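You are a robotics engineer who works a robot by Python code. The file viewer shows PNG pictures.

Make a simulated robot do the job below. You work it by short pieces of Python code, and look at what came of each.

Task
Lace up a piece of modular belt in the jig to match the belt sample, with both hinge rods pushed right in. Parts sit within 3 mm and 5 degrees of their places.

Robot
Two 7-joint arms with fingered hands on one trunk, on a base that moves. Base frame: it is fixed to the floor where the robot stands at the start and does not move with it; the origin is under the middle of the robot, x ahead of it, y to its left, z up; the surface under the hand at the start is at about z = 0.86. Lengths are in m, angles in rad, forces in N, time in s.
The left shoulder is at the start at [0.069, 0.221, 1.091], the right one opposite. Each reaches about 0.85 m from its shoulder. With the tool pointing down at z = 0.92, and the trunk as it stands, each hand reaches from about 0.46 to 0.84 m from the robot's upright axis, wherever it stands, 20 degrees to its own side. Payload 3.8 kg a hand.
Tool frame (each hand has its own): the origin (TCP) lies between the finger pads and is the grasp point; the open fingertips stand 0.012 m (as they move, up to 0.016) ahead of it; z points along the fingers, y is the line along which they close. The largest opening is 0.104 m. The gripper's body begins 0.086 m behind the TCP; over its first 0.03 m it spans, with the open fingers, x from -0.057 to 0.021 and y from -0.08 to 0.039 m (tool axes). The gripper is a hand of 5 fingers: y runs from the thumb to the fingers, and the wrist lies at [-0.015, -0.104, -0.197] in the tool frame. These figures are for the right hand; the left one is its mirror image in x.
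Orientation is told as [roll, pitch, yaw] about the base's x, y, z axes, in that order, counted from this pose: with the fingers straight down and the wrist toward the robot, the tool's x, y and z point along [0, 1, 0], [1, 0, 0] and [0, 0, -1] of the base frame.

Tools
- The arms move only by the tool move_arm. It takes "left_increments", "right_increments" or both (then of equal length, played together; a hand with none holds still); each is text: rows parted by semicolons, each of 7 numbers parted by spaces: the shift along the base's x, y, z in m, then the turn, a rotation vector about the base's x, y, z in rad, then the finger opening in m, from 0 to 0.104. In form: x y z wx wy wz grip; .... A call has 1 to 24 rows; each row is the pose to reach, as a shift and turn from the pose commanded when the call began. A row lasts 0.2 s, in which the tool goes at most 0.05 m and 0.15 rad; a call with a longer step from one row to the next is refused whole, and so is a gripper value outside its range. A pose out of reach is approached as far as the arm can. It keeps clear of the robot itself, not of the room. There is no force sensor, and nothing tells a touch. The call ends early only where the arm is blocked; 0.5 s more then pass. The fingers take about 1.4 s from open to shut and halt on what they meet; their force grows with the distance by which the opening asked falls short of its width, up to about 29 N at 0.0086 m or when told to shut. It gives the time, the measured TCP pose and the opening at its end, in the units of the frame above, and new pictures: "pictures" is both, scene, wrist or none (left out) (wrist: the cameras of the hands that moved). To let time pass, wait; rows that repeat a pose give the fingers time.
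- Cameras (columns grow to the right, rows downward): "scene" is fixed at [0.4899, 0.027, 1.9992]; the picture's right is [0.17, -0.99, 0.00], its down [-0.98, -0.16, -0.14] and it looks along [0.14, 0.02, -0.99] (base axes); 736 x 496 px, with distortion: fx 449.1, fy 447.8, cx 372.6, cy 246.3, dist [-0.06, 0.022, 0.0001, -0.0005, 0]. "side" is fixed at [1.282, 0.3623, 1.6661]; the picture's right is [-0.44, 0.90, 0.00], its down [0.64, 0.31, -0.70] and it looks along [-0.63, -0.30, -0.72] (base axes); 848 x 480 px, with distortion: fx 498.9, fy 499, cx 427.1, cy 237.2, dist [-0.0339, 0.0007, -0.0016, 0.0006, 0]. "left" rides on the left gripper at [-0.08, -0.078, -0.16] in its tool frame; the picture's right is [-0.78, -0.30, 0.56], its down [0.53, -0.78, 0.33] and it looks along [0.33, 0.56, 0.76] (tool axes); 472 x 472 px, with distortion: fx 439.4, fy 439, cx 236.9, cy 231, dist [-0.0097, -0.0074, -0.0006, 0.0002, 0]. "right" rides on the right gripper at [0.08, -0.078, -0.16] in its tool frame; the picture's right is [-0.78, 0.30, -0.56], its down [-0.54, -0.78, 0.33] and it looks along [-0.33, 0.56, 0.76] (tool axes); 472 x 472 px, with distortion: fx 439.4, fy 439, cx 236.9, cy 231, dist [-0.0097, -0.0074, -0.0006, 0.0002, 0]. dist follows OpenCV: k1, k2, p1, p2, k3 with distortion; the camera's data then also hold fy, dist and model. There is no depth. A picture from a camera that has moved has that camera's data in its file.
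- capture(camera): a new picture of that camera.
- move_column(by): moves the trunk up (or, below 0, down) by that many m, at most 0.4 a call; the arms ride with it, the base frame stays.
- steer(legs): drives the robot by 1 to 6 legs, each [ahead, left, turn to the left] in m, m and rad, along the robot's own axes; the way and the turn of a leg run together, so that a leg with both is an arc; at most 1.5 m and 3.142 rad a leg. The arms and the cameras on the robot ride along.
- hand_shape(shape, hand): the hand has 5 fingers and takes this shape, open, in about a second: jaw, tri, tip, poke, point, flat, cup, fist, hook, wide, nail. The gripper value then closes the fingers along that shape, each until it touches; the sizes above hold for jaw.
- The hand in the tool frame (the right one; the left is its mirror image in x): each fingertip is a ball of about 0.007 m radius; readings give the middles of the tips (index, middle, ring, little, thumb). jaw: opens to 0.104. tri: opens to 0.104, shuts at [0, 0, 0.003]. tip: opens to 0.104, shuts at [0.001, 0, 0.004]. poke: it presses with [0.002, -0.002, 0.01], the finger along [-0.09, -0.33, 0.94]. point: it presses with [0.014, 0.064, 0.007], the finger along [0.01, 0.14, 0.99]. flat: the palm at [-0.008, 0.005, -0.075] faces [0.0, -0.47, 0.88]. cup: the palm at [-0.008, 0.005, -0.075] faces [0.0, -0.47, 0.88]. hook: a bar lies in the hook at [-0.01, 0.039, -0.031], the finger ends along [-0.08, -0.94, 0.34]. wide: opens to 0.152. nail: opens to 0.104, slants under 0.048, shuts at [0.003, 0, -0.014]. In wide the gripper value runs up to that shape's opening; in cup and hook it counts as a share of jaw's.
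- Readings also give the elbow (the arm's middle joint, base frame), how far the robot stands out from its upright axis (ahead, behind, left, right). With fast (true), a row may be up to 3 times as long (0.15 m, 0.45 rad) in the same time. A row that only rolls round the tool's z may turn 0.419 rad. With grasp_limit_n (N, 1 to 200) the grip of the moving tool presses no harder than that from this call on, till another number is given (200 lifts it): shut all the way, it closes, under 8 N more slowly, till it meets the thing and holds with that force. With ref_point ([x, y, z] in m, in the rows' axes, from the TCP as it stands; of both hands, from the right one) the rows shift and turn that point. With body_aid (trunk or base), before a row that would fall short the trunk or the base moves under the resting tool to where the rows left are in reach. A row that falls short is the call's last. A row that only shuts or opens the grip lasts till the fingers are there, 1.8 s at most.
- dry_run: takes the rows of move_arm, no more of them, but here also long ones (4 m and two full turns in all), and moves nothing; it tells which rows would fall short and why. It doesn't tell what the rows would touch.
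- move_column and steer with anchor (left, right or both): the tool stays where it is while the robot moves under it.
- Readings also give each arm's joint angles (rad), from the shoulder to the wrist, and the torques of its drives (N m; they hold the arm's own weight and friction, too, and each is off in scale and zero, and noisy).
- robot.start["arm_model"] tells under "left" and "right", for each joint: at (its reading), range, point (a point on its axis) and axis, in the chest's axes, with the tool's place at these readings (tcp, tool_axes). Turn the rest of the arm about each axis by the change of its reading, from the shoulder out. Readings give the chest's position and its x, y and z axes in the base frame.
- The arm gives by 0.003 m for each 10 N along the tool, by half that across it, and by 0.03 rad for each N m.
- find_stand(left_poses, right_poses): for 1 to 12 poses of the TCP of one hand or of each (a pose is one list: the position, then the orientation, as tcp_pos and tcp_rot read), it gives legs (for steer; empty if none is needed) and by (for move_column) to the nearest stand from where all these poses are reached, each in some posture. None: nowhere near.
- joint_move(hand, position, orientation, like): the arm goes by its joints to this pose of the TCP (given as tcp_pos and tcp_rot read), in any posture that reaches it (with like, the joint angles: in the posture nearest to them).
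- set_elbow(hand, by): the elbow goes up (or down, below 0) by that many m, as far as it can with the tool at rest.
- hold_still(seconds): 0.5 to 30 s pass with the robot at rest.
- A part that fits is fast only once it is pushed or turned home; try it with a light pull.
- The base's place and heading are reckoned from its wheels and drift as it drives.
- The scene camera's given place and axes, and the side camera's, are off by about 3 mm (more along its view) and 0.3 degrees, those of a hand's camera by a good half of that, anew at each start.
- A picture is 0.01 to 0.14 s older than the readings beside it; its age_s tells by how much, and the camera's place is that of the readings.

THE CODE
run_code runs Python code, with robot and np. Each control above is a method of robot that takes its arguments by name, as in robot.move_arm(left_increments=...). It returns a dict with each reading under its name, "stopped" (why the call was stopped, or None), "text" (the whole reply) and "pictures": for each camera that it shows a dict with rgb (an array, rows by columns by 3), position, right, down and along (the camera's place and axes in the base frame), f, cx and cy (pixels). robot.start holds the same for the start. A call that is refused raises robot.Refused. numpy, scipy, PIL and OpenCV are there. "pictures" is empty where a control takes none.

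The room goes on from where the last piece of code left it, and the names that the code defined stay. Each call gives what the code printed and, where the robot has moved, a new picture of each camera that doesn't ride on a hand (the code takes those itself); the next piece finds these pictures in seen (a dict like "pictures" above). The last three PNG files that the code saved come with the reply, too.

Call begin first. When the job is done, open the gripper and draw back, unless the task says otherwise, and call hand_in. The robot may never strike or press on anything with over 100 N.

Request:
begin()

```text
The code runs in /workdir/runs/start0.
time: 0.0
left_tcp_pos: [0.4897, 0.2717, 1.1735]
left_tcp_rot: [-0.001, -0.001, -0.002]
left_opening: 0.1039
left_shape: jaw
left_fingertips: [[-0.0058, 0.0576, 0.0035], [0.0113, 0.0592, 0.004], [0.0281, 0.0603, -0.0006], [0.0428, 0.0569, -0.019], [-0.0001, -0.0584, 0.0021]]
left_joint angles: [1.758, 0.927, -0.63, 1.822, 1.264, -2.011, 0.642]
left_joint torques: [11.76, -0.66, 4.6, -0.17, -0.5, 0.66, 0.21]
left_elbow: [0.2584, 0.4432, 1.1101]
right_tcp_pos: [0.4694, -0.1638, 1.1338]
right_tcp_rot: [-0.001, 0.001, 0.002]
right_opening: 0.1038
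right_shape: jaw
right_fingertips: [[0.0062, 0.058, 0.0028], [-0.0111, 0.0589, 0.0045], [-0.0273, 0.0594, 0.0004], [-0.0428, 0.0572, -0.019], [-0.0001, -0.0596, 0.0008]]
right_joint angles: [1.782, 0.794, -0.789, 2.014, -1.869, 1.998, -2.161]
right_joint torques: [11.81, 1.36, 5.03, -1.76, -0.89, -0.36, -0.12]
right_elbow: [0.2876, -0.4136, 1.1153]
trunk travel left (down, up): [-0.175, 0.281]
robot x, y, heading: [-0.0015, -0.0011, 0.006]
stands out: [0.566, 0.316, 0.524, 0.493]
chest position: [0.0299, -0.0014, 1.0983]
chest axes: [[0.9785, 0.0, -0.2062], [0.0, 1.0, 0.0], [0.2062, 0.0, 0.9785]]
at 0 s; pictures: scene, side
```

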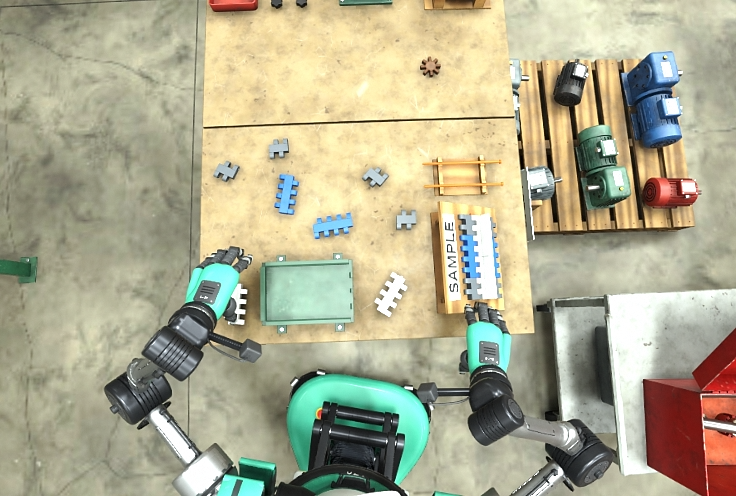

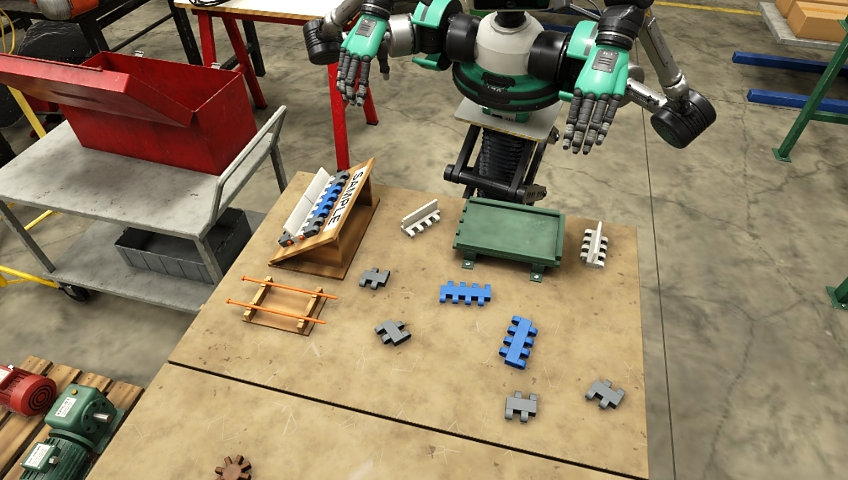

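```python
from PIL import Image
import cv2, json
print(robot.start.keys())
P=robot.start['pictures']
for k,v in P.items(): print(k,{a:(b if a!='rgb' else b.shape) for a,b in v.items()})
def crop(img,box,s,name):
    im=Image.fromarray(img).crop(box); im=im.resize((int(im.width*s),int(im.height*s)),Image.LANCZOS); im.save(name)
crop(P['scene']['rgb'],(190,120,540,350),4,'a.png')
crop(P['side']['rgb'],(210,140,440,350),5,'b.png')
crop(P['side']['rgb'],(420,170,660,440),4,'c.png')
print(robot.start['arm_model'])
```

```text
dict_keys(['stopped', 'text', 'time', 'left_tcp_pos', 'left_tcp_rot', 'left_opening', 'left_shape', 'left_fingertips', 'left_joint angles', 'left_joint torques', 'left_elbow', 'right_tcp_pos', 'right_tcp_rot', 'right_opening', 'right_shape', 'right_fingertips', 'right_joint angles', 'right_joint torques', 'right_elbow', 'trunk travel left (down, up)', 'robot x, y, heading', 'stands out', 'chest position', 'chest axes', 'pictures', 'arm_model'])
scene {'position': array([0.4899, 0.027 , 1.9992]), 'right': array([ 0.166 , -0.9861,  0.    ]), 'down': array([-0.9761, -0.1643, -0.142 ]), 'along': array([ 0.1401,  0.0236, -0.9899]), 'f': 449.1, 'cx': 372.6, 'cy': 246.3, 'fy': 447.8, 'dist': array([-0.06  ,  0.022 ,  0.0001, -0.0005,  0.    ]), 'model': 'radial', 'age_s': 0.037, 'rgb': (496, 736, 3)}
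right {'position': array([ 0.3915, -0.0852,  1.2927]), 'right': array([ 0.2969, -0.7757,  0.557 ]), 'down': array([-0.7774, -0.5351, -0.3306]), 'along': array([ 0.5544, -0.3349, -0.7619]), 'f': 439.4, 'cx': 236.9, 'cy': 231.0, 'fy': 439.0, 'dist': array([-0.0097, -0.0074, -0.0006,  0.0002,  0.    ]), 'model': 'radial', 'age_s': 0.026, 'rgb': (472, 472, 3)}
left {'position': array([0.4125, 0.1924, 1.3347]), 'right': array([-0.2967, -0.777 , -0.5552]), 'down': array([-0.7769,  0.5345, -0.3329]), 'along': array([ 0.5554,  0.3326, -0.7621]), 'f': 439.4, 'cx': 236.9, 'cy': 231.0, 'fy': 439.0, 'dist': array([-0.0097, -0.0074, -0.0006,  0.0002,  0.    ]), 'model': 'radial', 'age_s': 0.027, 'rgb': (472, 472, 3)}
side {'position': array([1.282 , 0.3623, 1.6661]), 'right': array([-0.4371,  0.8994,  0.    ]), 'down': array([ 0.6446,  0.3132, -0.6974]), 'along': array([-0.6273, -0.3048, -0.7167]), 'f': 498.9, 'cx': 427.1, 'cy': 237.2, 'fy': 499.0, 'dist': array([-0.0339,  0.0007, -0.0016,  0.0006,  0.    ]), 'model': 'radial', 'age_s': 0.036, 'rgb': (480, 848, 3)}
{'left': {'at': [1.75807, 0.92747, -0.63041, 1.82195, 1.26397, -2.0101, 0.64176], 'range': [[-1.15192, 2.96706], [-0.40143, 2.56563], [-2.56563, 2.56563], [0.03491, 2.51327], [-2.86234, 2.86234], [-2.00713, 2.00713], [-3.00197, 3.00197]], 'point': [[0.0396, 0.152, 0.0002], [0.0396, 0.2211, 0.0002], [0.0913, 0.2912, 0.01], [0.221, 0.4443, 0.0589], [0.2566, 0.4078, 0.1553], [0.2915, 0.287, 0.3396], [0.333, 0.287, 0.3034]], 'axis': [[0.0, -1.0, 0.0], [-0.1864, 0.0, 0.9825], [-0.5893, -0.8001, -0.1118], [0.7449, -0.4845, -0.4587], [-0.1566, 0.5414, -0.8261], [-0.3932, -0.8014, -0.4507], [-0.7534, -0.0001, 0.6576]], 'slides': [False, False, False, False, False, False, False], 'tcp': [0.4344, 0.272, 0.1681], 'tool_axes': [[-0.0005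, 1.0, -0.0003], [0.9786, 0.0005, 0.2059], [0.2059, -0.0002, -0.9786]]}, 'right': {'at': [1.78163, 0.7943, -0.78941, 2.01411, -1.86837, 1.99927, -2.16142], 'range': [[-1.15192, 2.96706], [-0.40143, 2.56563], [-2.56563, 2.56563], [0.03491, 2.51327], [-2.86234, 2.86234], [-2.00713, 2.00713], [-3.00197, 3.00197]], 'point': [[0.0396, -0.1521, 0.0002], [0.0396, -0.2211, 0.0002], [0.0997, -0.2836, 0.0131], [0.25, -0.4147, 0.0666], [0.2748, -0.3482, 0.1493], [0.2793, -0.1797, 0.2954], [0.3207, -0.1797, 0.2592]], 'axis': [[0.0, -1.0, 0.0], [0.2095, 0.0, -0.9778], [0.6852, -0.7134, 0.1468], [-0.64, -0.4935, 0.5889], [0.0201, 0.7554, 0.6549], [-0.5467, 0.5568, -0.6254], [0.7531, 0.0004, -0.6579]], 'slides': [False, False, False, False, False, False, False], 'tcp': [0.4221, -0.1646, 0.1238], 'tool_axes': [[-0.0003, 1.0, 0.0002], [0.9787, 0.0003, 0.2055], [0.2055, 0.0003, -0.9787]]}}
at 0 s; pictures: a.png, b.png, c.png
```

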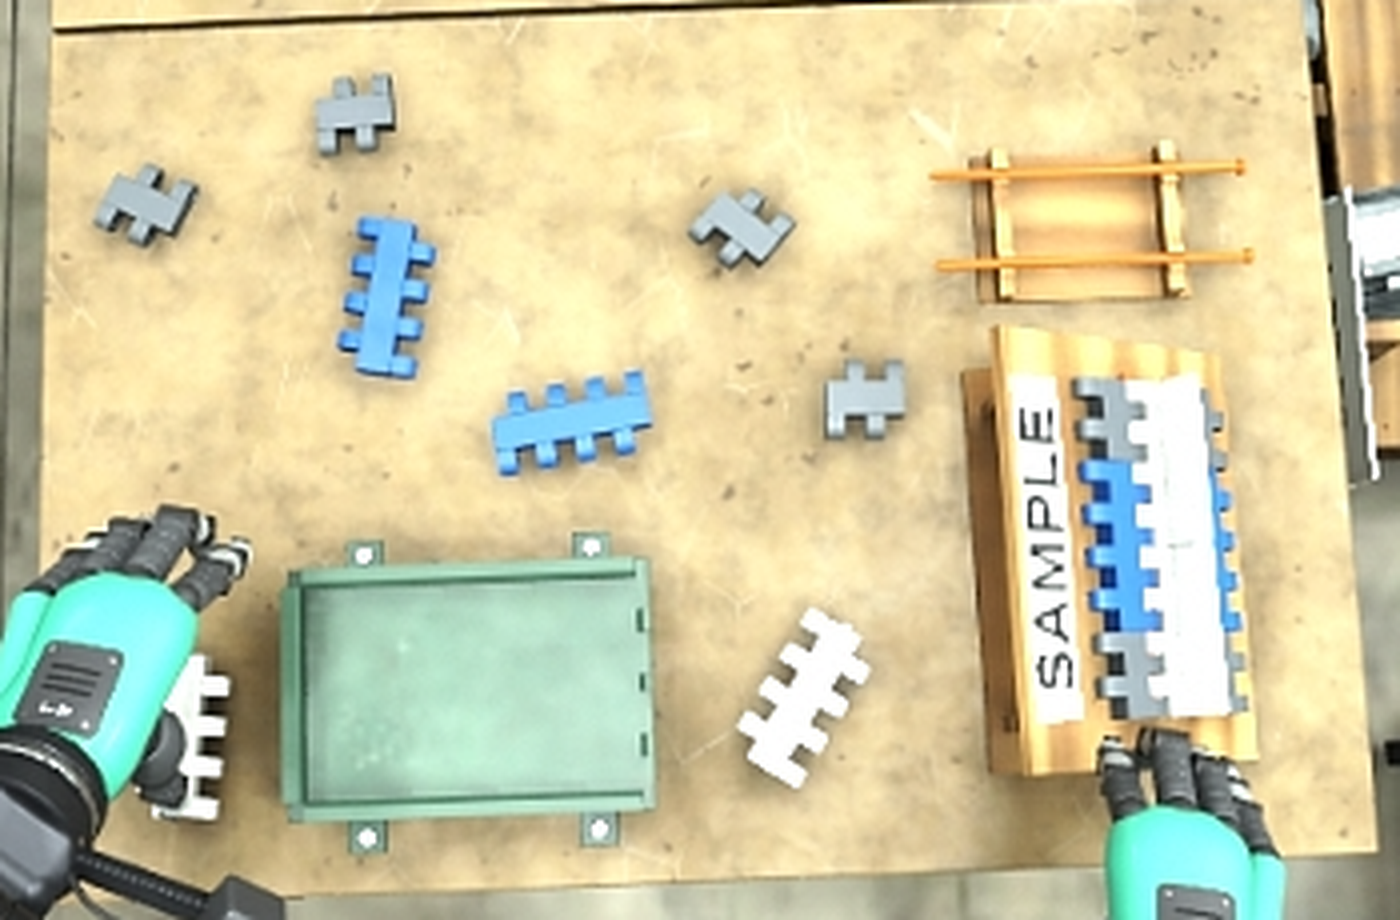

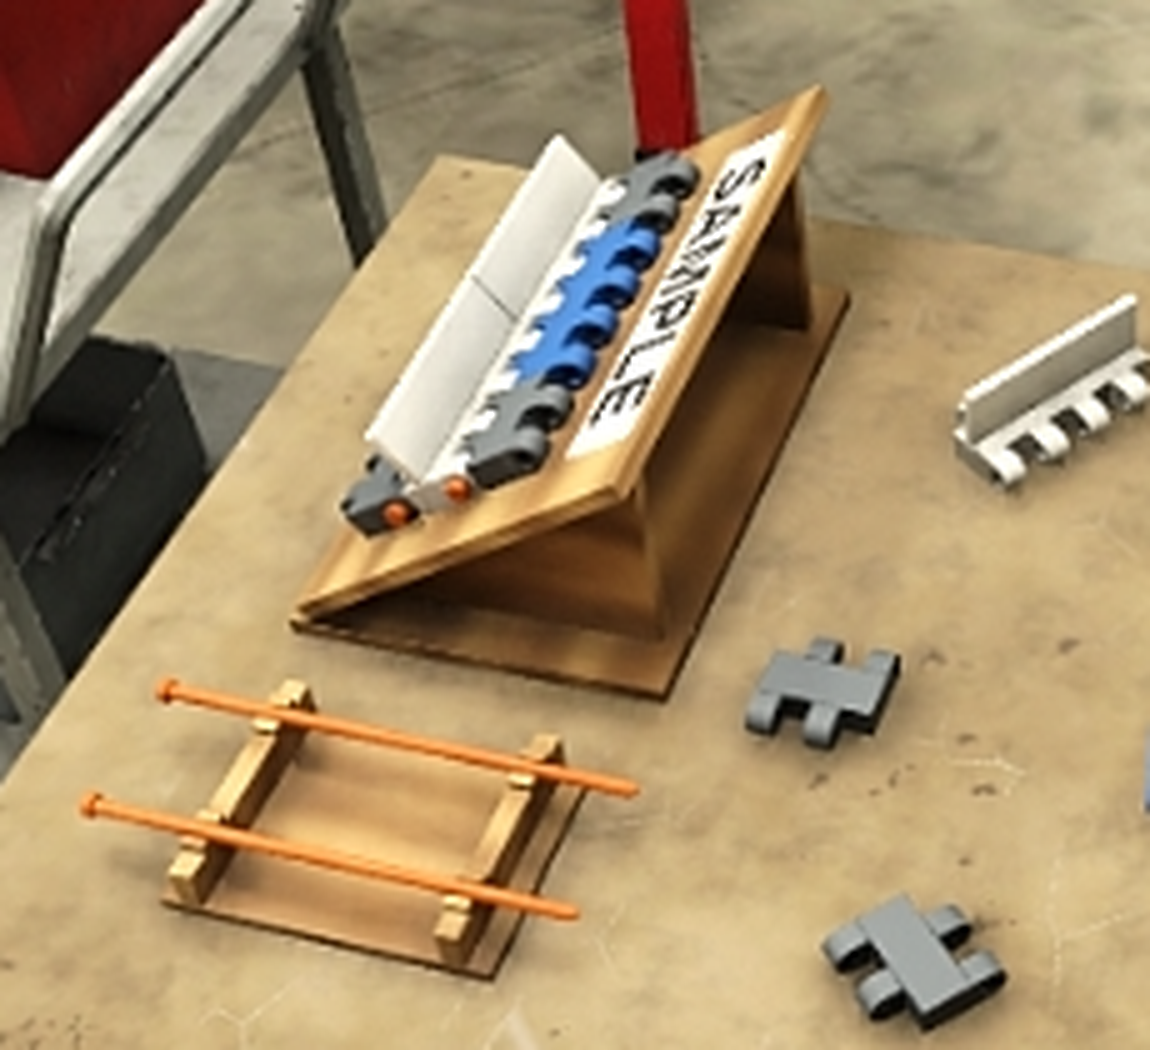

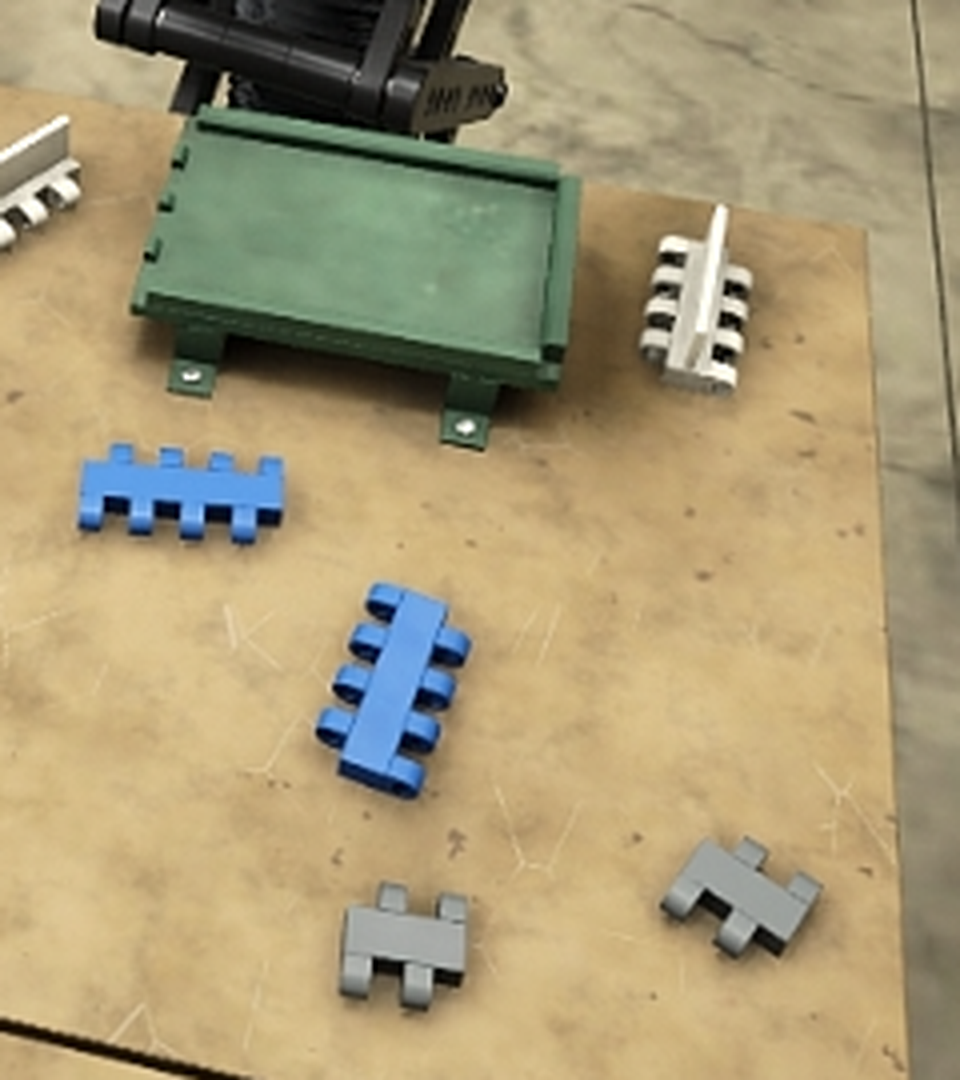

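```python
import numpy as np, time
from scipy.spatial.transform import Rotation as Rot
from scipy.optimize import least_squares
np.set_printoptions(precision=4,suppress=True,linewidth=160)
def K(c): return np.array([[c['f'],0,c['cx']],[0,c['fy'],c['cy']],[0,0,1.]])
def RC(c):
    M=np.array([c['right'],c['down'],c['along']],float)
    u,s,vt=np.linalg.svd(M); return u@vt
def proj(c,X):
    X=np.atleast_2d(np.array(X,float)); Y=(X-c['position'])@RC(c).T
    p,_=cv2.projectPoints(Y,np.zeros(3),np.zeros(3),K(c),np.array(c['dist'],float)); return p.reshape(-1,2)
def ray(c,uv):
    uv=np.array(uv,float).reshape(-1,1,2)
    n=cv2.undistortPoints(uv,K(c),np.array(c['dist'],float)).reshape(-1,2)
    d=np.c_[n,np.ones(len(n))]@RC(c); return d/np.linalg.norm(d,axis=1)[:,None]
def onz(c,uv,z):
    d=ray(c,uv); t=(z-c['position'][2])/d[:,2]; return c['position']+d*t[:,None]
def tri(*obs):
    A=np.zeros((3,3));b=np.zeros(3)
    for c,uv in obs:
        d=ray(c,uv)[0]; M=np.eye(3)-np.outer(d,d); A+=M; b+=M@c['position']
    X=np.linalg.solve(A,b)
    return X,[np.round(proj(c,X)[0]-np.array(uv),1) for c,uv in obs]
def ortho(c,z,x0,x1,y0,y1,res=0.0005,grid=0.01):
    # picture up = +x, right = -y
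    xs=np.arange(x1,x0,-res); ys=np.arange(y1,y0,-res)
    XX,YY=np.meshgrid(xs,ys,indexing='ij')
    p=proj(c,np.c_[XX.ravel(),YY.ravel(),np.full(XX.size,z)]).reshape(XX.shape+(2,)).astype(np.float32)
    im=cv2.remap(c['rgb'],p[...,0],p[...,1],cv2.INTER_CUBIC)
    im=np.ascontiguousarray(im)
    if grid:
        for x in np.arange(np.ceil(x0/grid)*grid,x1,grid):
            r=int(round((x1-x)/res)); cv2.line(im,(0,r),(8,r),(255,0,0),1); cv2.putText(im,'%.0f'%(x*1000),(10,r+4),0,0.35,(255,0,0),1)
        for y in np.arange(np.ceil(y0/grid)*grid,y1,grid):
            q=int(round((y1-y)/res)); cv2.line(im,(q,0),(q,8),(255,0,0),1); cv2.putText(im,'%.0f'%(y*1000),(q-10,20),0,0.35,(255,0,0),1)
    return im
def save(im,n): Image.fromarray(im).save(n)
def big(c,n,s=2,box=None):
    im=c['rgb']; 
    if box is None: box=(0,0,im.shape[1],im.shape[0])
    crop(im,box,s,n)
S0=P
big(P['left'],'a.png');big(P['right'],'b.png')
def sc(x,y): return (190+(x+.5)/4-.5,120+(y+.5)/4-.5)
def sb(x,y): return (210+(x+.5)/5-.5,140+(y+.5)/5-.5)
def sd(x,y): return (420+(x+.5)/4-.5,170+(y+.5)/4-.5)
print('bolt FL',tri((P['scene'],sc(364,555)),(P['side'],sd(465,427))))
print('bolt FR',tri((P['scene'],sc(591,547)),(P['side'],sd(191,376))))
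print('rod1 head',tri((P['scene'],sc(1240,167)),(P['side'],sb(92,805))))
print('rod1 tip',tri((P['scene'],sc(932,177)),(P['side'],sb(578,913))))
print('rod2 head',tri((P['scene'],sc(1249,257)),(P['side'],sb(167,690))))
print('rod2 tip',tri((P['scene'],sc(938,266)),(P['side'],sb(637,791))))
for a,b in [((640,620),(153,250)),((643,682),(167,200)),((644,744),(181,156))]:
    print('stop',tri((P['scene'],sc(*a)),(P['side'],sd(*b))))
print('blue',tri((P['scene'],sc(572,423)),(P['side'],sd(182,485))))
print('blue2',tri((P['scene'],sc(387,297)),(P['side'],sd(395,682))))
```

```text
bolt FL (array([0.5817, 0.2776, 0.8635]), [array([ 1.1, -0.1]), array([ 1.3, -0. ])])
bolt FR (array([0.6112, 0.1354, 0.8632]), [array([ 1.2, -0.3]), array([1.4, 0. ])])
rod1 head (array([ 0.9243, -0.2377,  0.8877]), [array([ 1.6, -0.8]), array([2.3, 0.3])])
rod1 tip (array([ 0.8826, -0.0406,  0.8871]), [array([ 1.1, -0.4]), array([1.7, 0.2])])
rod2 head (array([ 0.8653, -0.2508,  0.8868]), [array([ 1.5, -0.7]), array([2.1, 0.3])])
rod2 tip (array([ 0.8243, -0.0529,  0.8865]), [array([ 1. , -0.4]), array([1.3, 0.1])])
stop (array([0.5681, 0.0935, 0.9011]), [array([ 1.5, -0.3]), array([1.7, 0. ])])
stop (array([0.5308, 0.0853, 0.903 ]), [array([ 1.4, -0.3]), array([1.6, 0. ])])
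stop (array([0.4939, 0.0782, 0.9027]), [array([ 1.4, -0.3]), array([1.6, 0. ])])
blue (array([0.687 , 0.1613, 0.8707]), [array([ 1. , -0.2]), array([1.3, 0. ])])
blue2 (array([0.7494, 0.2951, 0.8687]), [array([ 0.9, -0.1]), array([1.3, 0. ])])
at 0 s; pictures: a.png, b.png
```

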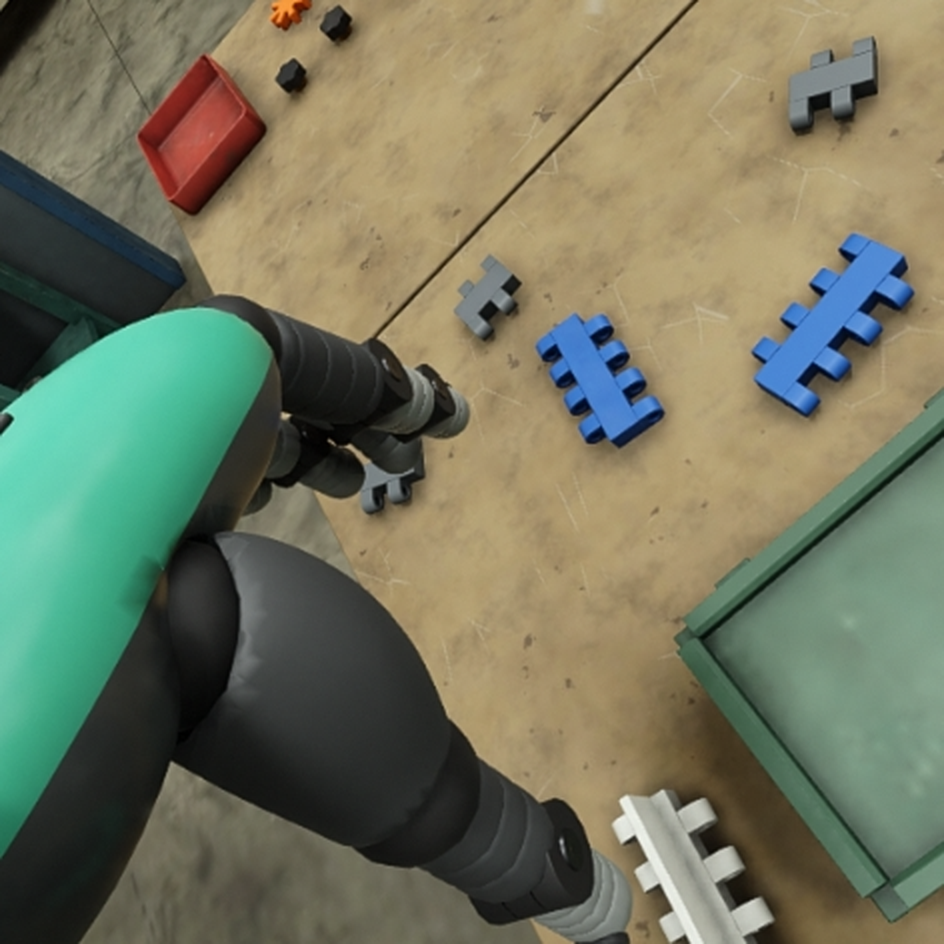

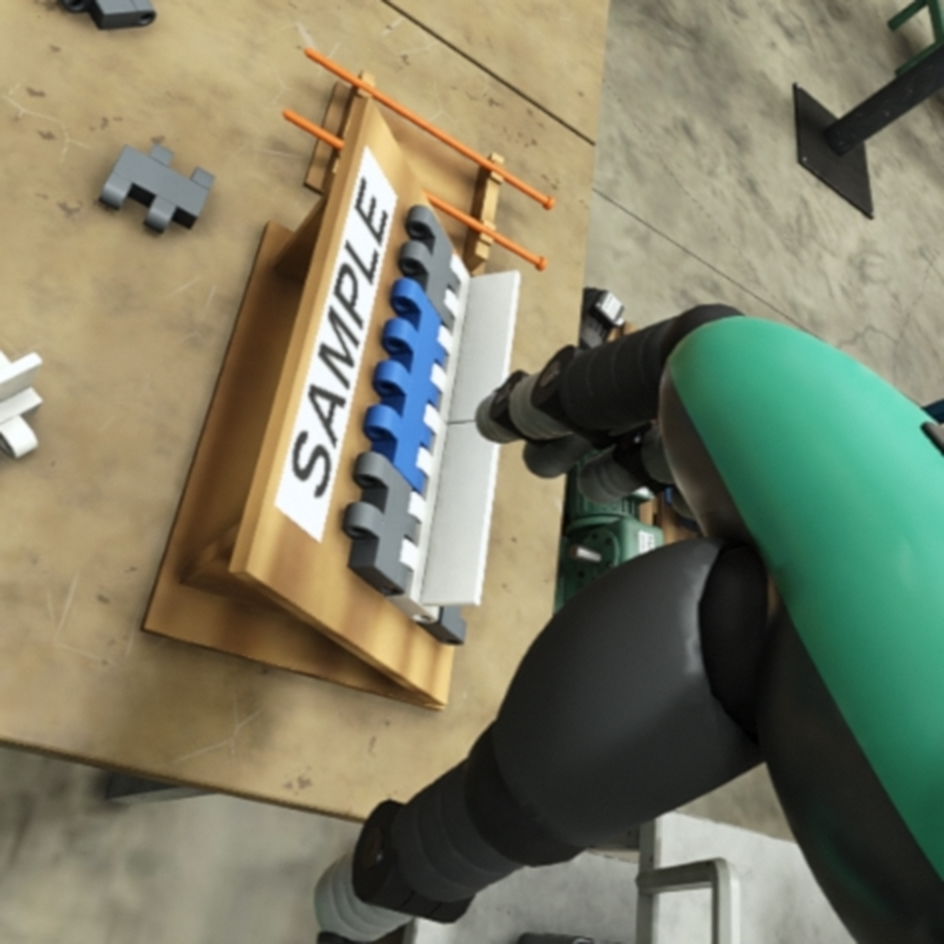

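```python
R0=np.array([[0,1,0],[1,0,0],[0,0,-1.]]).T
def rpy2R(r): return Rot.from_euler('xyz',r).as_matrix()@R0
def R2rpy(R): return Rot.from_matrix(R@R0.T).as_euler('xyz')
def Rz(a): return Rot.from_euler('z',a).as_matrix()
def Rx(a): return Rot.from_euler('x',a).as_matrix()
def Ry(a): return Rot.from_euler('y',a).as_matrix()
D=np.pi/180
last=robot.start
CMD={h:dict(p=np.array(last[h+'_tcp_pos'],float),R=rpy2R(last[h+'_tcp_rot']),g=0.104) for h in('left','right')}
def meas(h,r=None):
    r=r or last
    return np.array(r[h+'_tcp_pos'],float),rpy2R(r[h+'_tcp_rot'])
def mkrows(h,wps,step=0.04,astep=0.12,start=None):
    # wps: list of (p,R,g[,step]); returns absolute rows
    c=start or CMD[h]; p,R,g=c['p'],c['R'],c['g']; out=[]
    for w in wps:
        p1=p if w[0] is None else np.array(w[0],float); R1=R if w[1] is None else w[1]; g1=g if w[2] is None else w[2]
        st=w[3] if len(w)>3 else step
        rv=Rot.from_matrix(R1@R.T).as_rotvec()
        n=max(1,int(np.ceil(np.linalg.norm(p1-p)/st-1e-9)),int(np.ceil(np.linalg.norm(rv)/astep-1e-9)))
        for i in range(1,n+1):
            t=i/n; out.append((p+(p1-p)*t,Rot.from_rotvec(rv*t).as_matrix()@R,g+(g1-g)*t))
        p,R,g=p1,R1,g1
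    return out
def rowtxt(h,rows):
    c=CMD[h]
    return '; '.join(' '.join('%.5f'%v for v in list(p-c['p'])+list(Rot.from_matrix(R@c['R'].T).as_rotvec())+[g]) for p,R,g in rows)
def status(h,r=None):
    r=r or last; p,R=meas(h,r); c=CMD[h]
    print(h,'p',p,'rpy°',np.round(R2rpy(R)/D,1),'err mm',np.round((p-c['p'])*1000,1),'°',np.round(Rot.from_matrix(R@c['R'].T).as_rotvec()/D,2),'open',r[h+'_opening'],'q',r[h+'_joint angles'],'t',r['time'])
def go(h,wps,step=0.04,astep=0.12,quiet=False,**kw):
    global last
    rows=mkrows(h,wps,step,astep)
    while rows:
        ch,rows=rows[:24],rows[24:]
        r=robot.move_arm(**{h+'_increments':rowtxt(h,ch)},**kw); last=r
        CMD[h]=dict(p=ch[-1][0],R=ch[-1][1],g=ch[-1][2])
        if r['stopped']:
            print('STOPPED',r['stopped']); print(r['text'])
            p,R=meas(h); CMD[h]['p']=p; CMD[h]['R']=R
            status(h); raise RuntimeError('stopped')
    if not quiet: status(h)
    return last
def dry(h,wps):
    c=CMD[h]; rows=[]; p,R,g=c['p'],c['R'],c['g']
    for w in wps:
        p=p if w[0] is None else np.array(w[0],float); R=R if w[1] is None else w[1]; rows.append((p,R,g))
    r=robot.dry_run(**{h+'_increments':rowtxt(h,rows)}); return r['text']
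def cap(n):
    r=robot.capture(camera=n); return r['pictures'][n]
save(ortho(P['scene'],0.875,0.38,0.98,-0.36,0.48,0.0006,0.05),'a.png')
print(dry('left',[([0.50,0.33,1.05],rpy2R([0,0,0]),None)]))
print(dry('right',[([0.52,0.10,1.10],rpy2R([0,0,0.2]),None)]))
print(dry('right',[([0.52,0.10,0.93],rpy2R([0,0,0.2]),None)]))
print(dry('left',[([0.52,0.19,0.93],rpy2R([0,0,0.2]),None)]))
```

```text
every row is in reach
left fingertips at the last pose, as now bent (base frame): [[0.558, 0.325, 1.048], [0.559, 0.342, 1.047], [0.56, 0.359, 1.051], [0.557, 0.373, 1.07], [0.441, 0.33, 1.049]]
every row is in reach
right fingertips at the last pose, as now bent (base frame): [[0.575, 0.116, 1.097], [0.579, 0.1, 1.096], [0.583, 0.083, 1.1], [0.584, 0.068, 1.119], [0.461, 0.088, 1.098]]
every row is in reach
right fingertips at the last pose, as now bent (base frame): [[0.575, 0.116, 0.927], [0.579, 0.1, 0.926], [0.583, 0.083, 0.93], [0.584, 0.068, 0.949], [0.461, 0.088, 0.928]]
every row is in reach
left fingertips at the last pose, as now bent (base frame): [[0.578, 0.196, 0.928], [0.576, 0.213, 0.927], [0.573, 0.23, 0.931], [0.567, 0.244, 0.95], [0.462, 0.179, 0.929]]
at 0 s; pictures: scene, side, a.png
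```

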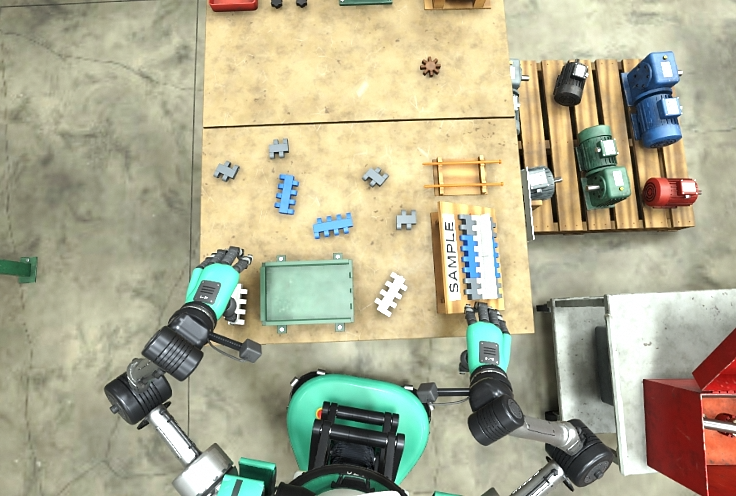

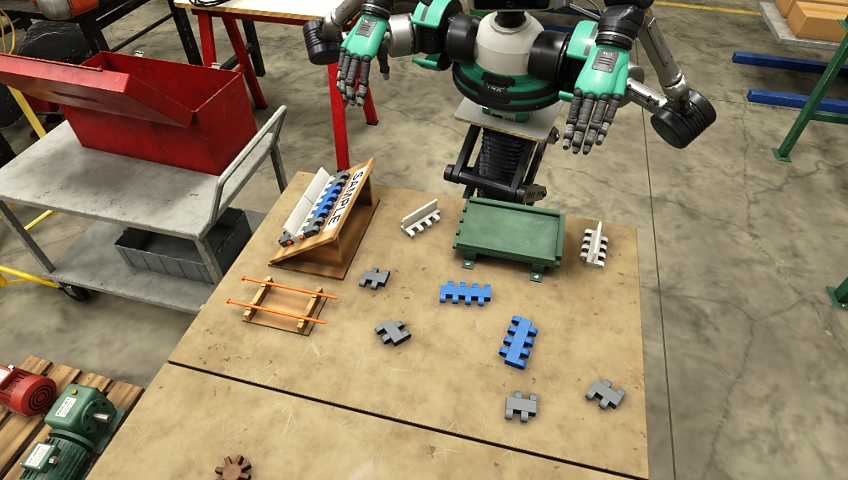

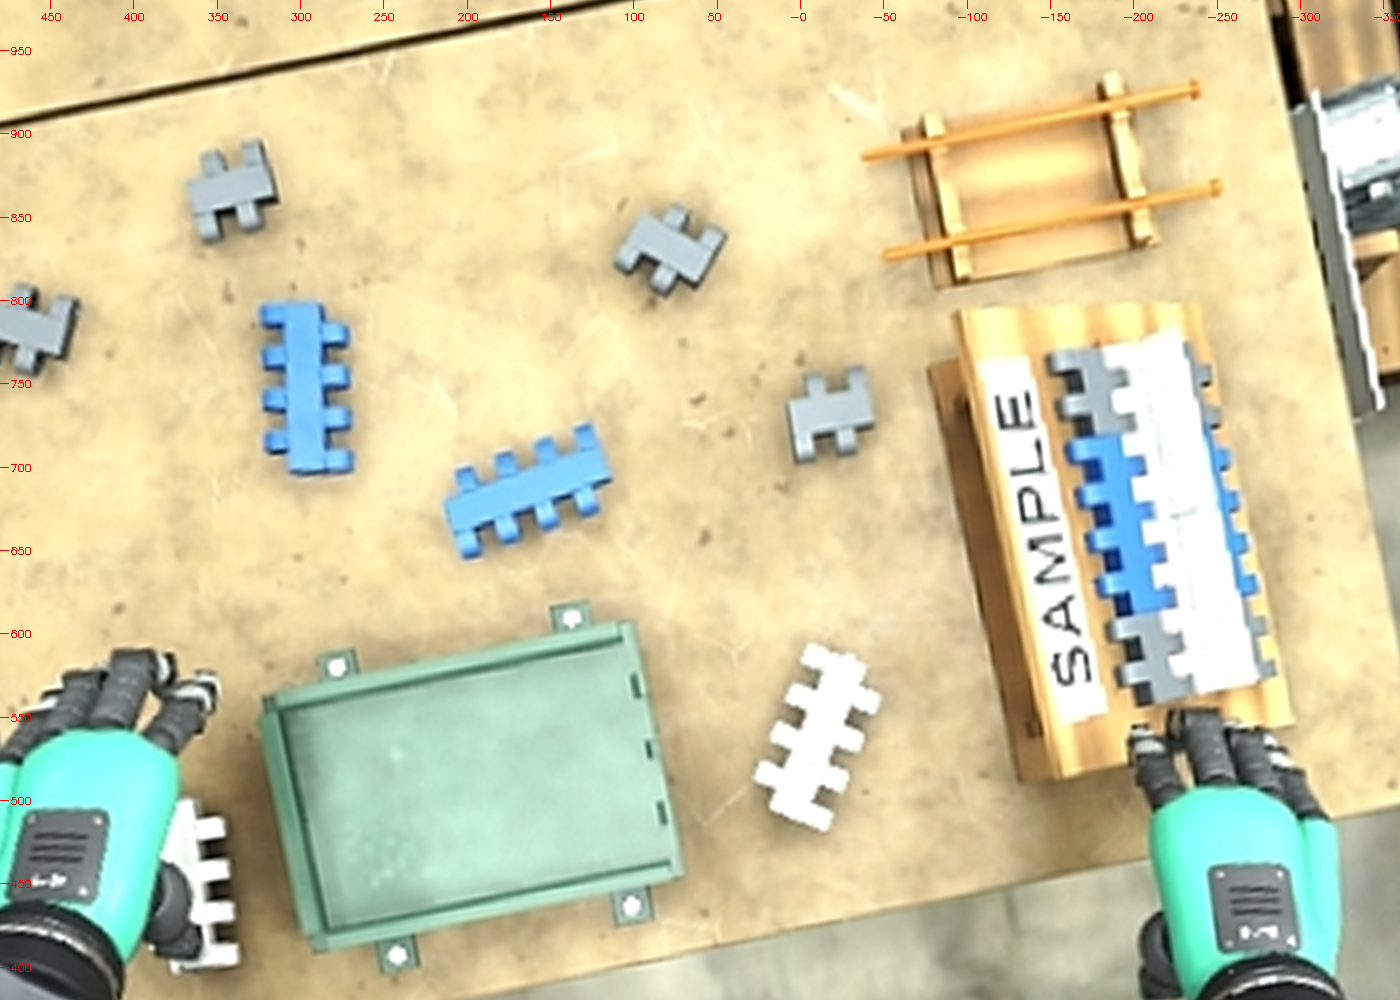

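```python
for p,r in [([0.44,0.26,1.08],[0,0,0]),([0.42,0.22,1.06],[0,0,0.0]),([0.45,0.22,1.05],[0,0,-0.4]),([0.865,0.34,0.88],[0,0,0.2]),([0.78,0.46,0.88],[0,0,0.2])]:
    print(p,r,dry('left',[(p,rpy2R(r),None)]))
print(dry('right',[([0.90,-0.14,0.89],rpy2R([0,0,0.2]),None)]))
print(dry('right',[([0.90,-0.14,0.89],rpy2R([0,-0.5,0.2]),None)]))
```

```text
[0.44, 0.26, 1.08] [0, 0, 0] every row is in reach
left fingertips at the last pose, as now bent (base frame): [[0.498, 0.255, 1.078], [0.499, 0.272, 1.077], [0.5, 0.289, 1.081], [0.497, 0.303, 1.1], [0.381, 0.26, 1.079]]
[0.42, 0.22, 1.06] [0, 0, 0.0] every row is in reach
left fingertips at the last pose, as now bent (base frame): [[0.478, 0.215, 1.058], [0.479, 0.232, 1.057], [0.48, 0.249, 1.061], [0.477, 0.263, 1.08], [0.361, 0.22, 1.059]]
[0.45, 0.22, 1.05] [0, 0, -0.4] every row is in reach
left fingertips at the last pose, as now bent (base frame): [[0.501, 0.192, 1.048], [0.509, 0.208, 1.047], [0.516, 0.223, 1.051], [0.519, 0.238, 1.07], [0.396, 0.243, 1.049]]
[0.865, 0.34, 0.88] [0, 0, 0.2] left hand would fall short: row 1 (row 1: the arm is stretched; short by 0.099 m and 0.035 rad; no clear posture reaches the last pose from here; it does with the base 0.1 m ahead and 0.0 to the left and the trunk moved by -0.15; with body_aid the robot looks for a place from which the rows are in reach)
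left fingertips at the last pose, as now bent (base frame): [[0.923, 0.346, 0.878], [0.921, 0.363, 0.877], [0.918, 0.38, 0.881], [0.912, 0.394, 0.9], [0.807, 0.329, 0.879]]
[0.78, 0.46, 0.88] [0, 0, 0.2] left hand would fall short: row 1 (row 1: the arm is stretched; short by 0.034 m and 0.017 rad; the last pose is in reach with the trunk moved by -0.1 m; with body_aid the robot looks for a place from which the rows are in reach)
left fingertips at the last pose, as now bent (base frame): [[0.838, 0.466, 0.878], [0.836, 0.483, 0.877], [0.833, 0.5, 0.881], [0.827, 0.514, 0.9], [0.722, 0.449, 0.879]]
right hand would fall short: row 1 (row 1: joint 7 at its end (1 is at the shoulder); short by 0.131 m and 0.052 rad; no clear posture reaches the last pose from here; it does with the base 0.2 m ahead and 0.0 to the left; with body_aid the robot looks for a place from which the rows are in reach)
right fingertips at the last pose, as now bent (base frame): [[0.955, -0.124, 0.887], [0.959, -0.14, 0.886], [0.963, -0.157, 0.89], [0.964, -0.172, 0.909], [0.841, -0.152, 0.888]]
right hand would fall short: row 1 (row 1: joint 7 at its end (1 is at the shoulder); short by 0.044 m and 0.052 rad; the last pose is in reach with the trunk moved by -0.1 m; with body_aid the robot looks for a place from which the rows are in reach)
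right fingertips at the last pose, as now bent (base frame): [[0.949, -0.125, 0.915], [0.954, -0.141, 0.914], [0.955, -0.158, 0.918], [0.948, -0.175, 0.934], [0.849, -0.151, 0.86]]
at 0 s; pictures: scene, side
```

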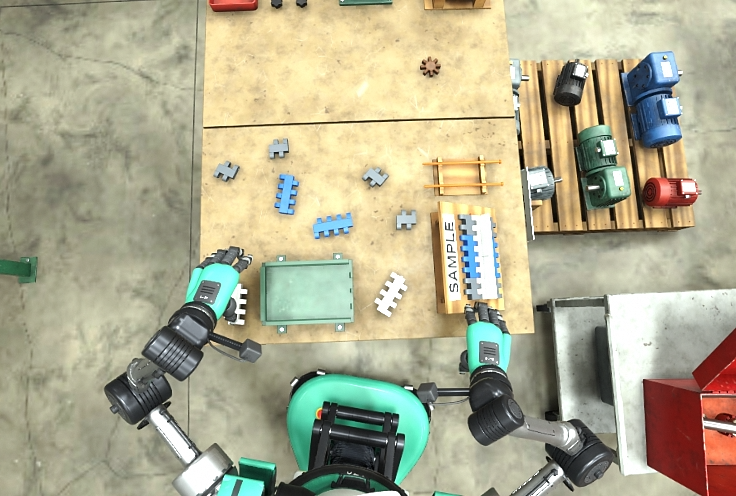

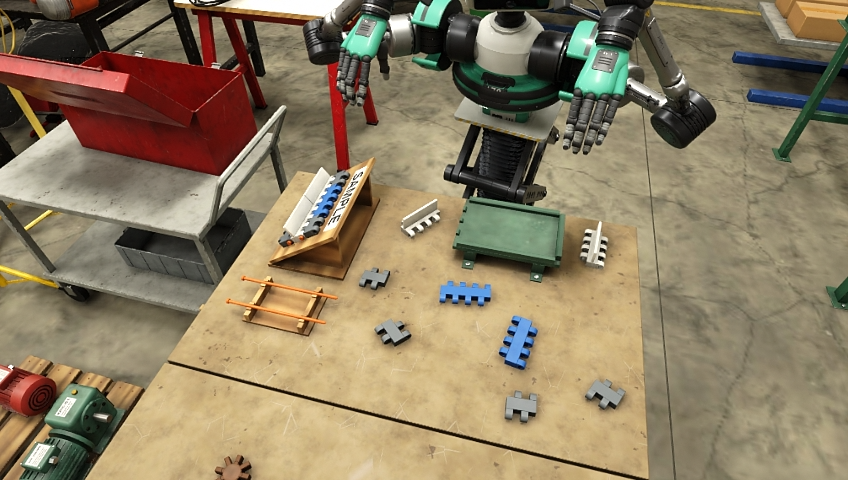

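```python
V={}
def snap(name,h):
    c=cap(h); c['tp'],c['tR']=meas(h); c['hand']=h; V[name]=c; return c
go('left',[([0.43,0.22,1.06],rpy2R([0,0,0]),None)])
big(snap('l1','left'),'a.png')
go('left',[([0.47,0.25,0.99],rpy2R([0,0,-0.3]),None)])
big(snap('l2','left'),'b.png')
go('left',[([0.50,0.16,0.98],rpy2R([0,0,-0.5]),None)])
big(snap('l3','left'),'c.png')
```

```text
left p [0.4308 0.2213 1.0597] rpy° [-0.1 -0.1 -0.1] err mm [ 0.8  1.3 -0.3] ° [-0.06 -0.06 -0.11] open 0.1039 q [1.665, 1.229, -0.829, 2.307, 1.403, -1.735, 0.976] t 1.4
left p [0.469  0.2495 0.989 ] rpy° [  0.1   0.2 -17. ] err mm [-1.  -0.5 -1. ] ° [0.18 0.19 0.23] open 0.1039 q [1.429, 1.398, -0.878, 2.231, 1.414, -1.326, 0.531] t 2.6
left p [0.5    0.1605 0.9783] rpy° [  0.1   0.  -28.5] err mm [ 0.   0.5 -1.7] ° [ 0.05 -0.03  0.17] open 0.1039 q [1.442, 1.068, -0.939, 2.115, 1.304, -1.368, 0.482] t 3.8
at 4 s; pictures: scene, side, a.png, b.png, c.png
```

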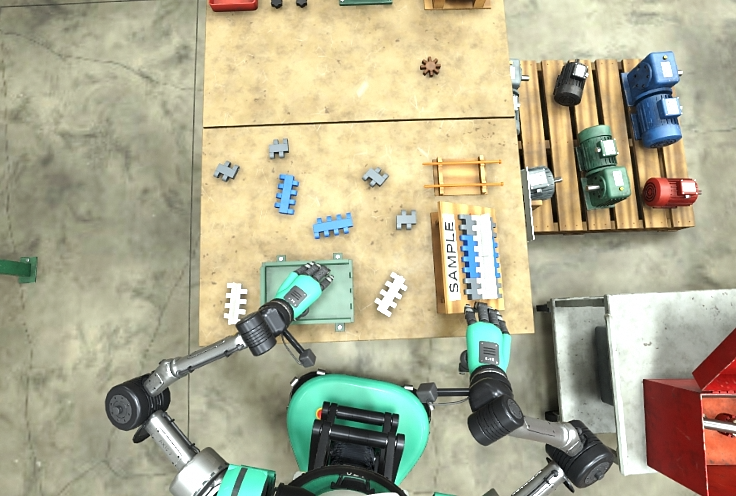

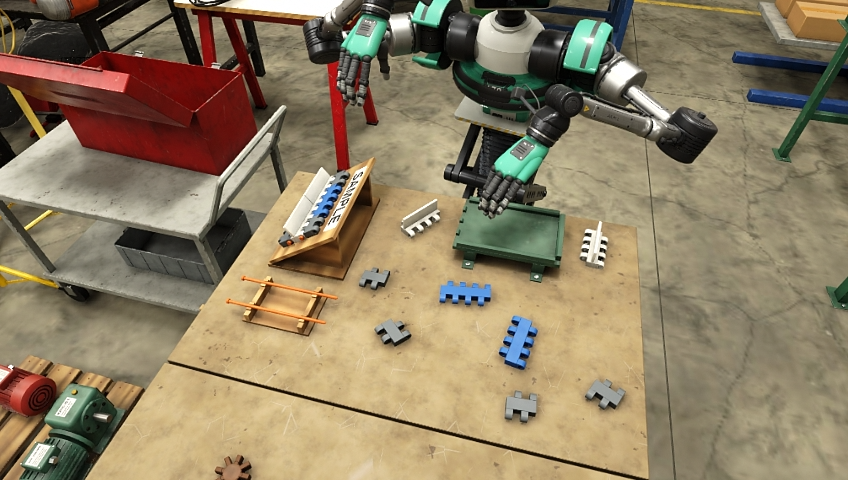

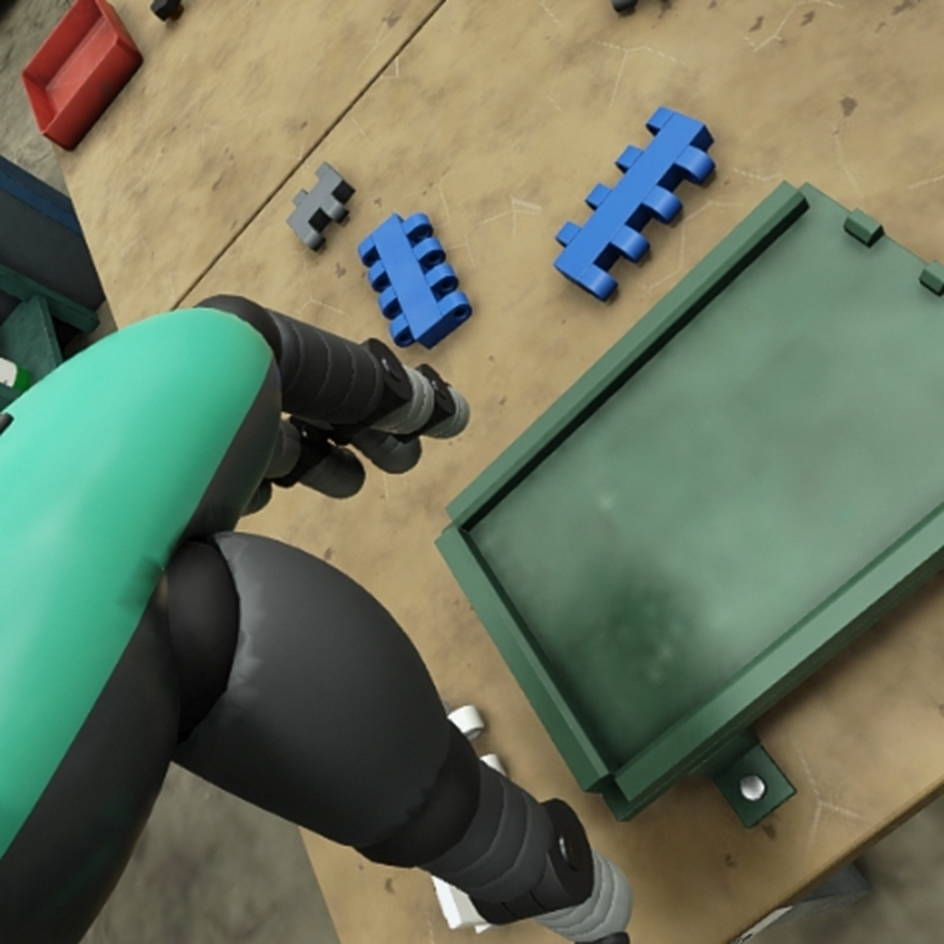

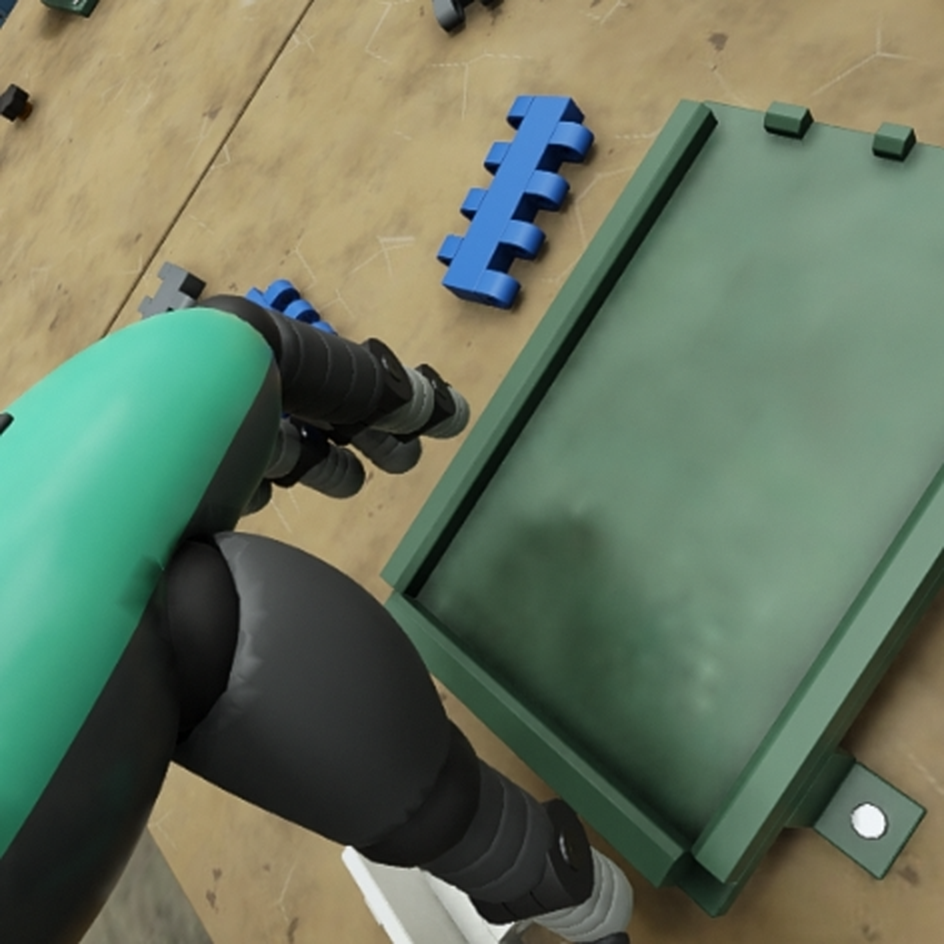

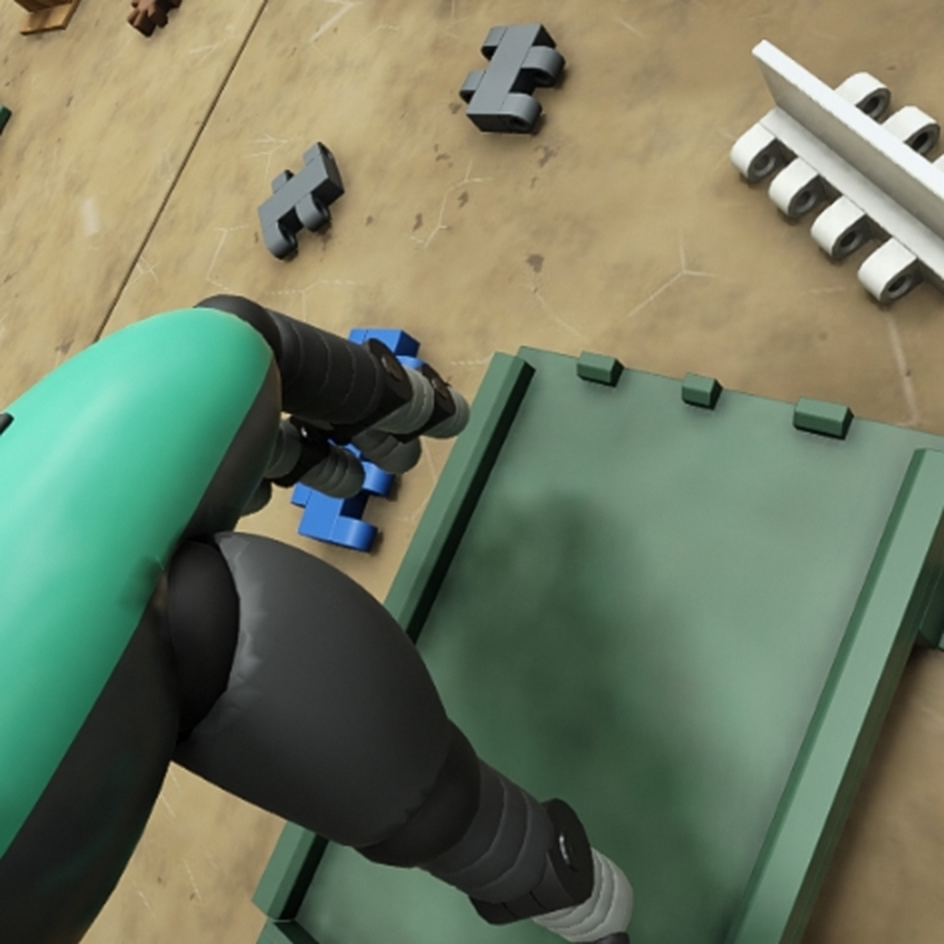

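```python
go('left',[([0.53,0.06,0.98],rpy2R([0,0,-0.7]),None)])
big(snap('l4','left'),'a.png')
go('left',[([0.66,0.19,0.97],rpy2R([0,0,-0.3]),None)])
big(snap('l5','left'),'b.png')
go('left',[([0.66,0.25,0.95],rpy2R([0,0,0.3]),None)])
big(snap('l6','left'),'c.png')
```

```text
left p [0.5324 0.0616 0.9809] rpy° [  0.1  -0.1 -39.9] err mm [2.4 1.6 0.9] ° [ 0.01 -0.16  0.17] open 0.1039 q [1.545, 0.728, -1.042, 1.895, 1.269, -1.379, 0.384] t 4.9
left p [0.6605 0.188  0.9706] rpy° [  0.1   0.2 -16.7] err mm [ 0.5 -2.   0.6] ° [0.1  0.15 0.46] open 0.1039 q [1.574, 0.731, -1.047, 1.457, 1.147, -1.325, 0.342] t 6.5
left p [0.6603 0.2519 0.9493] rpy° [-0.1 -0.1 17.5] err mm [ 0.3  1.9 -0.7] ° [-0.04 -0.07  0.29] open 0.1039 q [1.578, 0.791, -1.121, 1.527, 0.88, -1.485, 0.929] t 7.9
at 8 s; pictures: scene, side, a.png, b.png, c.png
```

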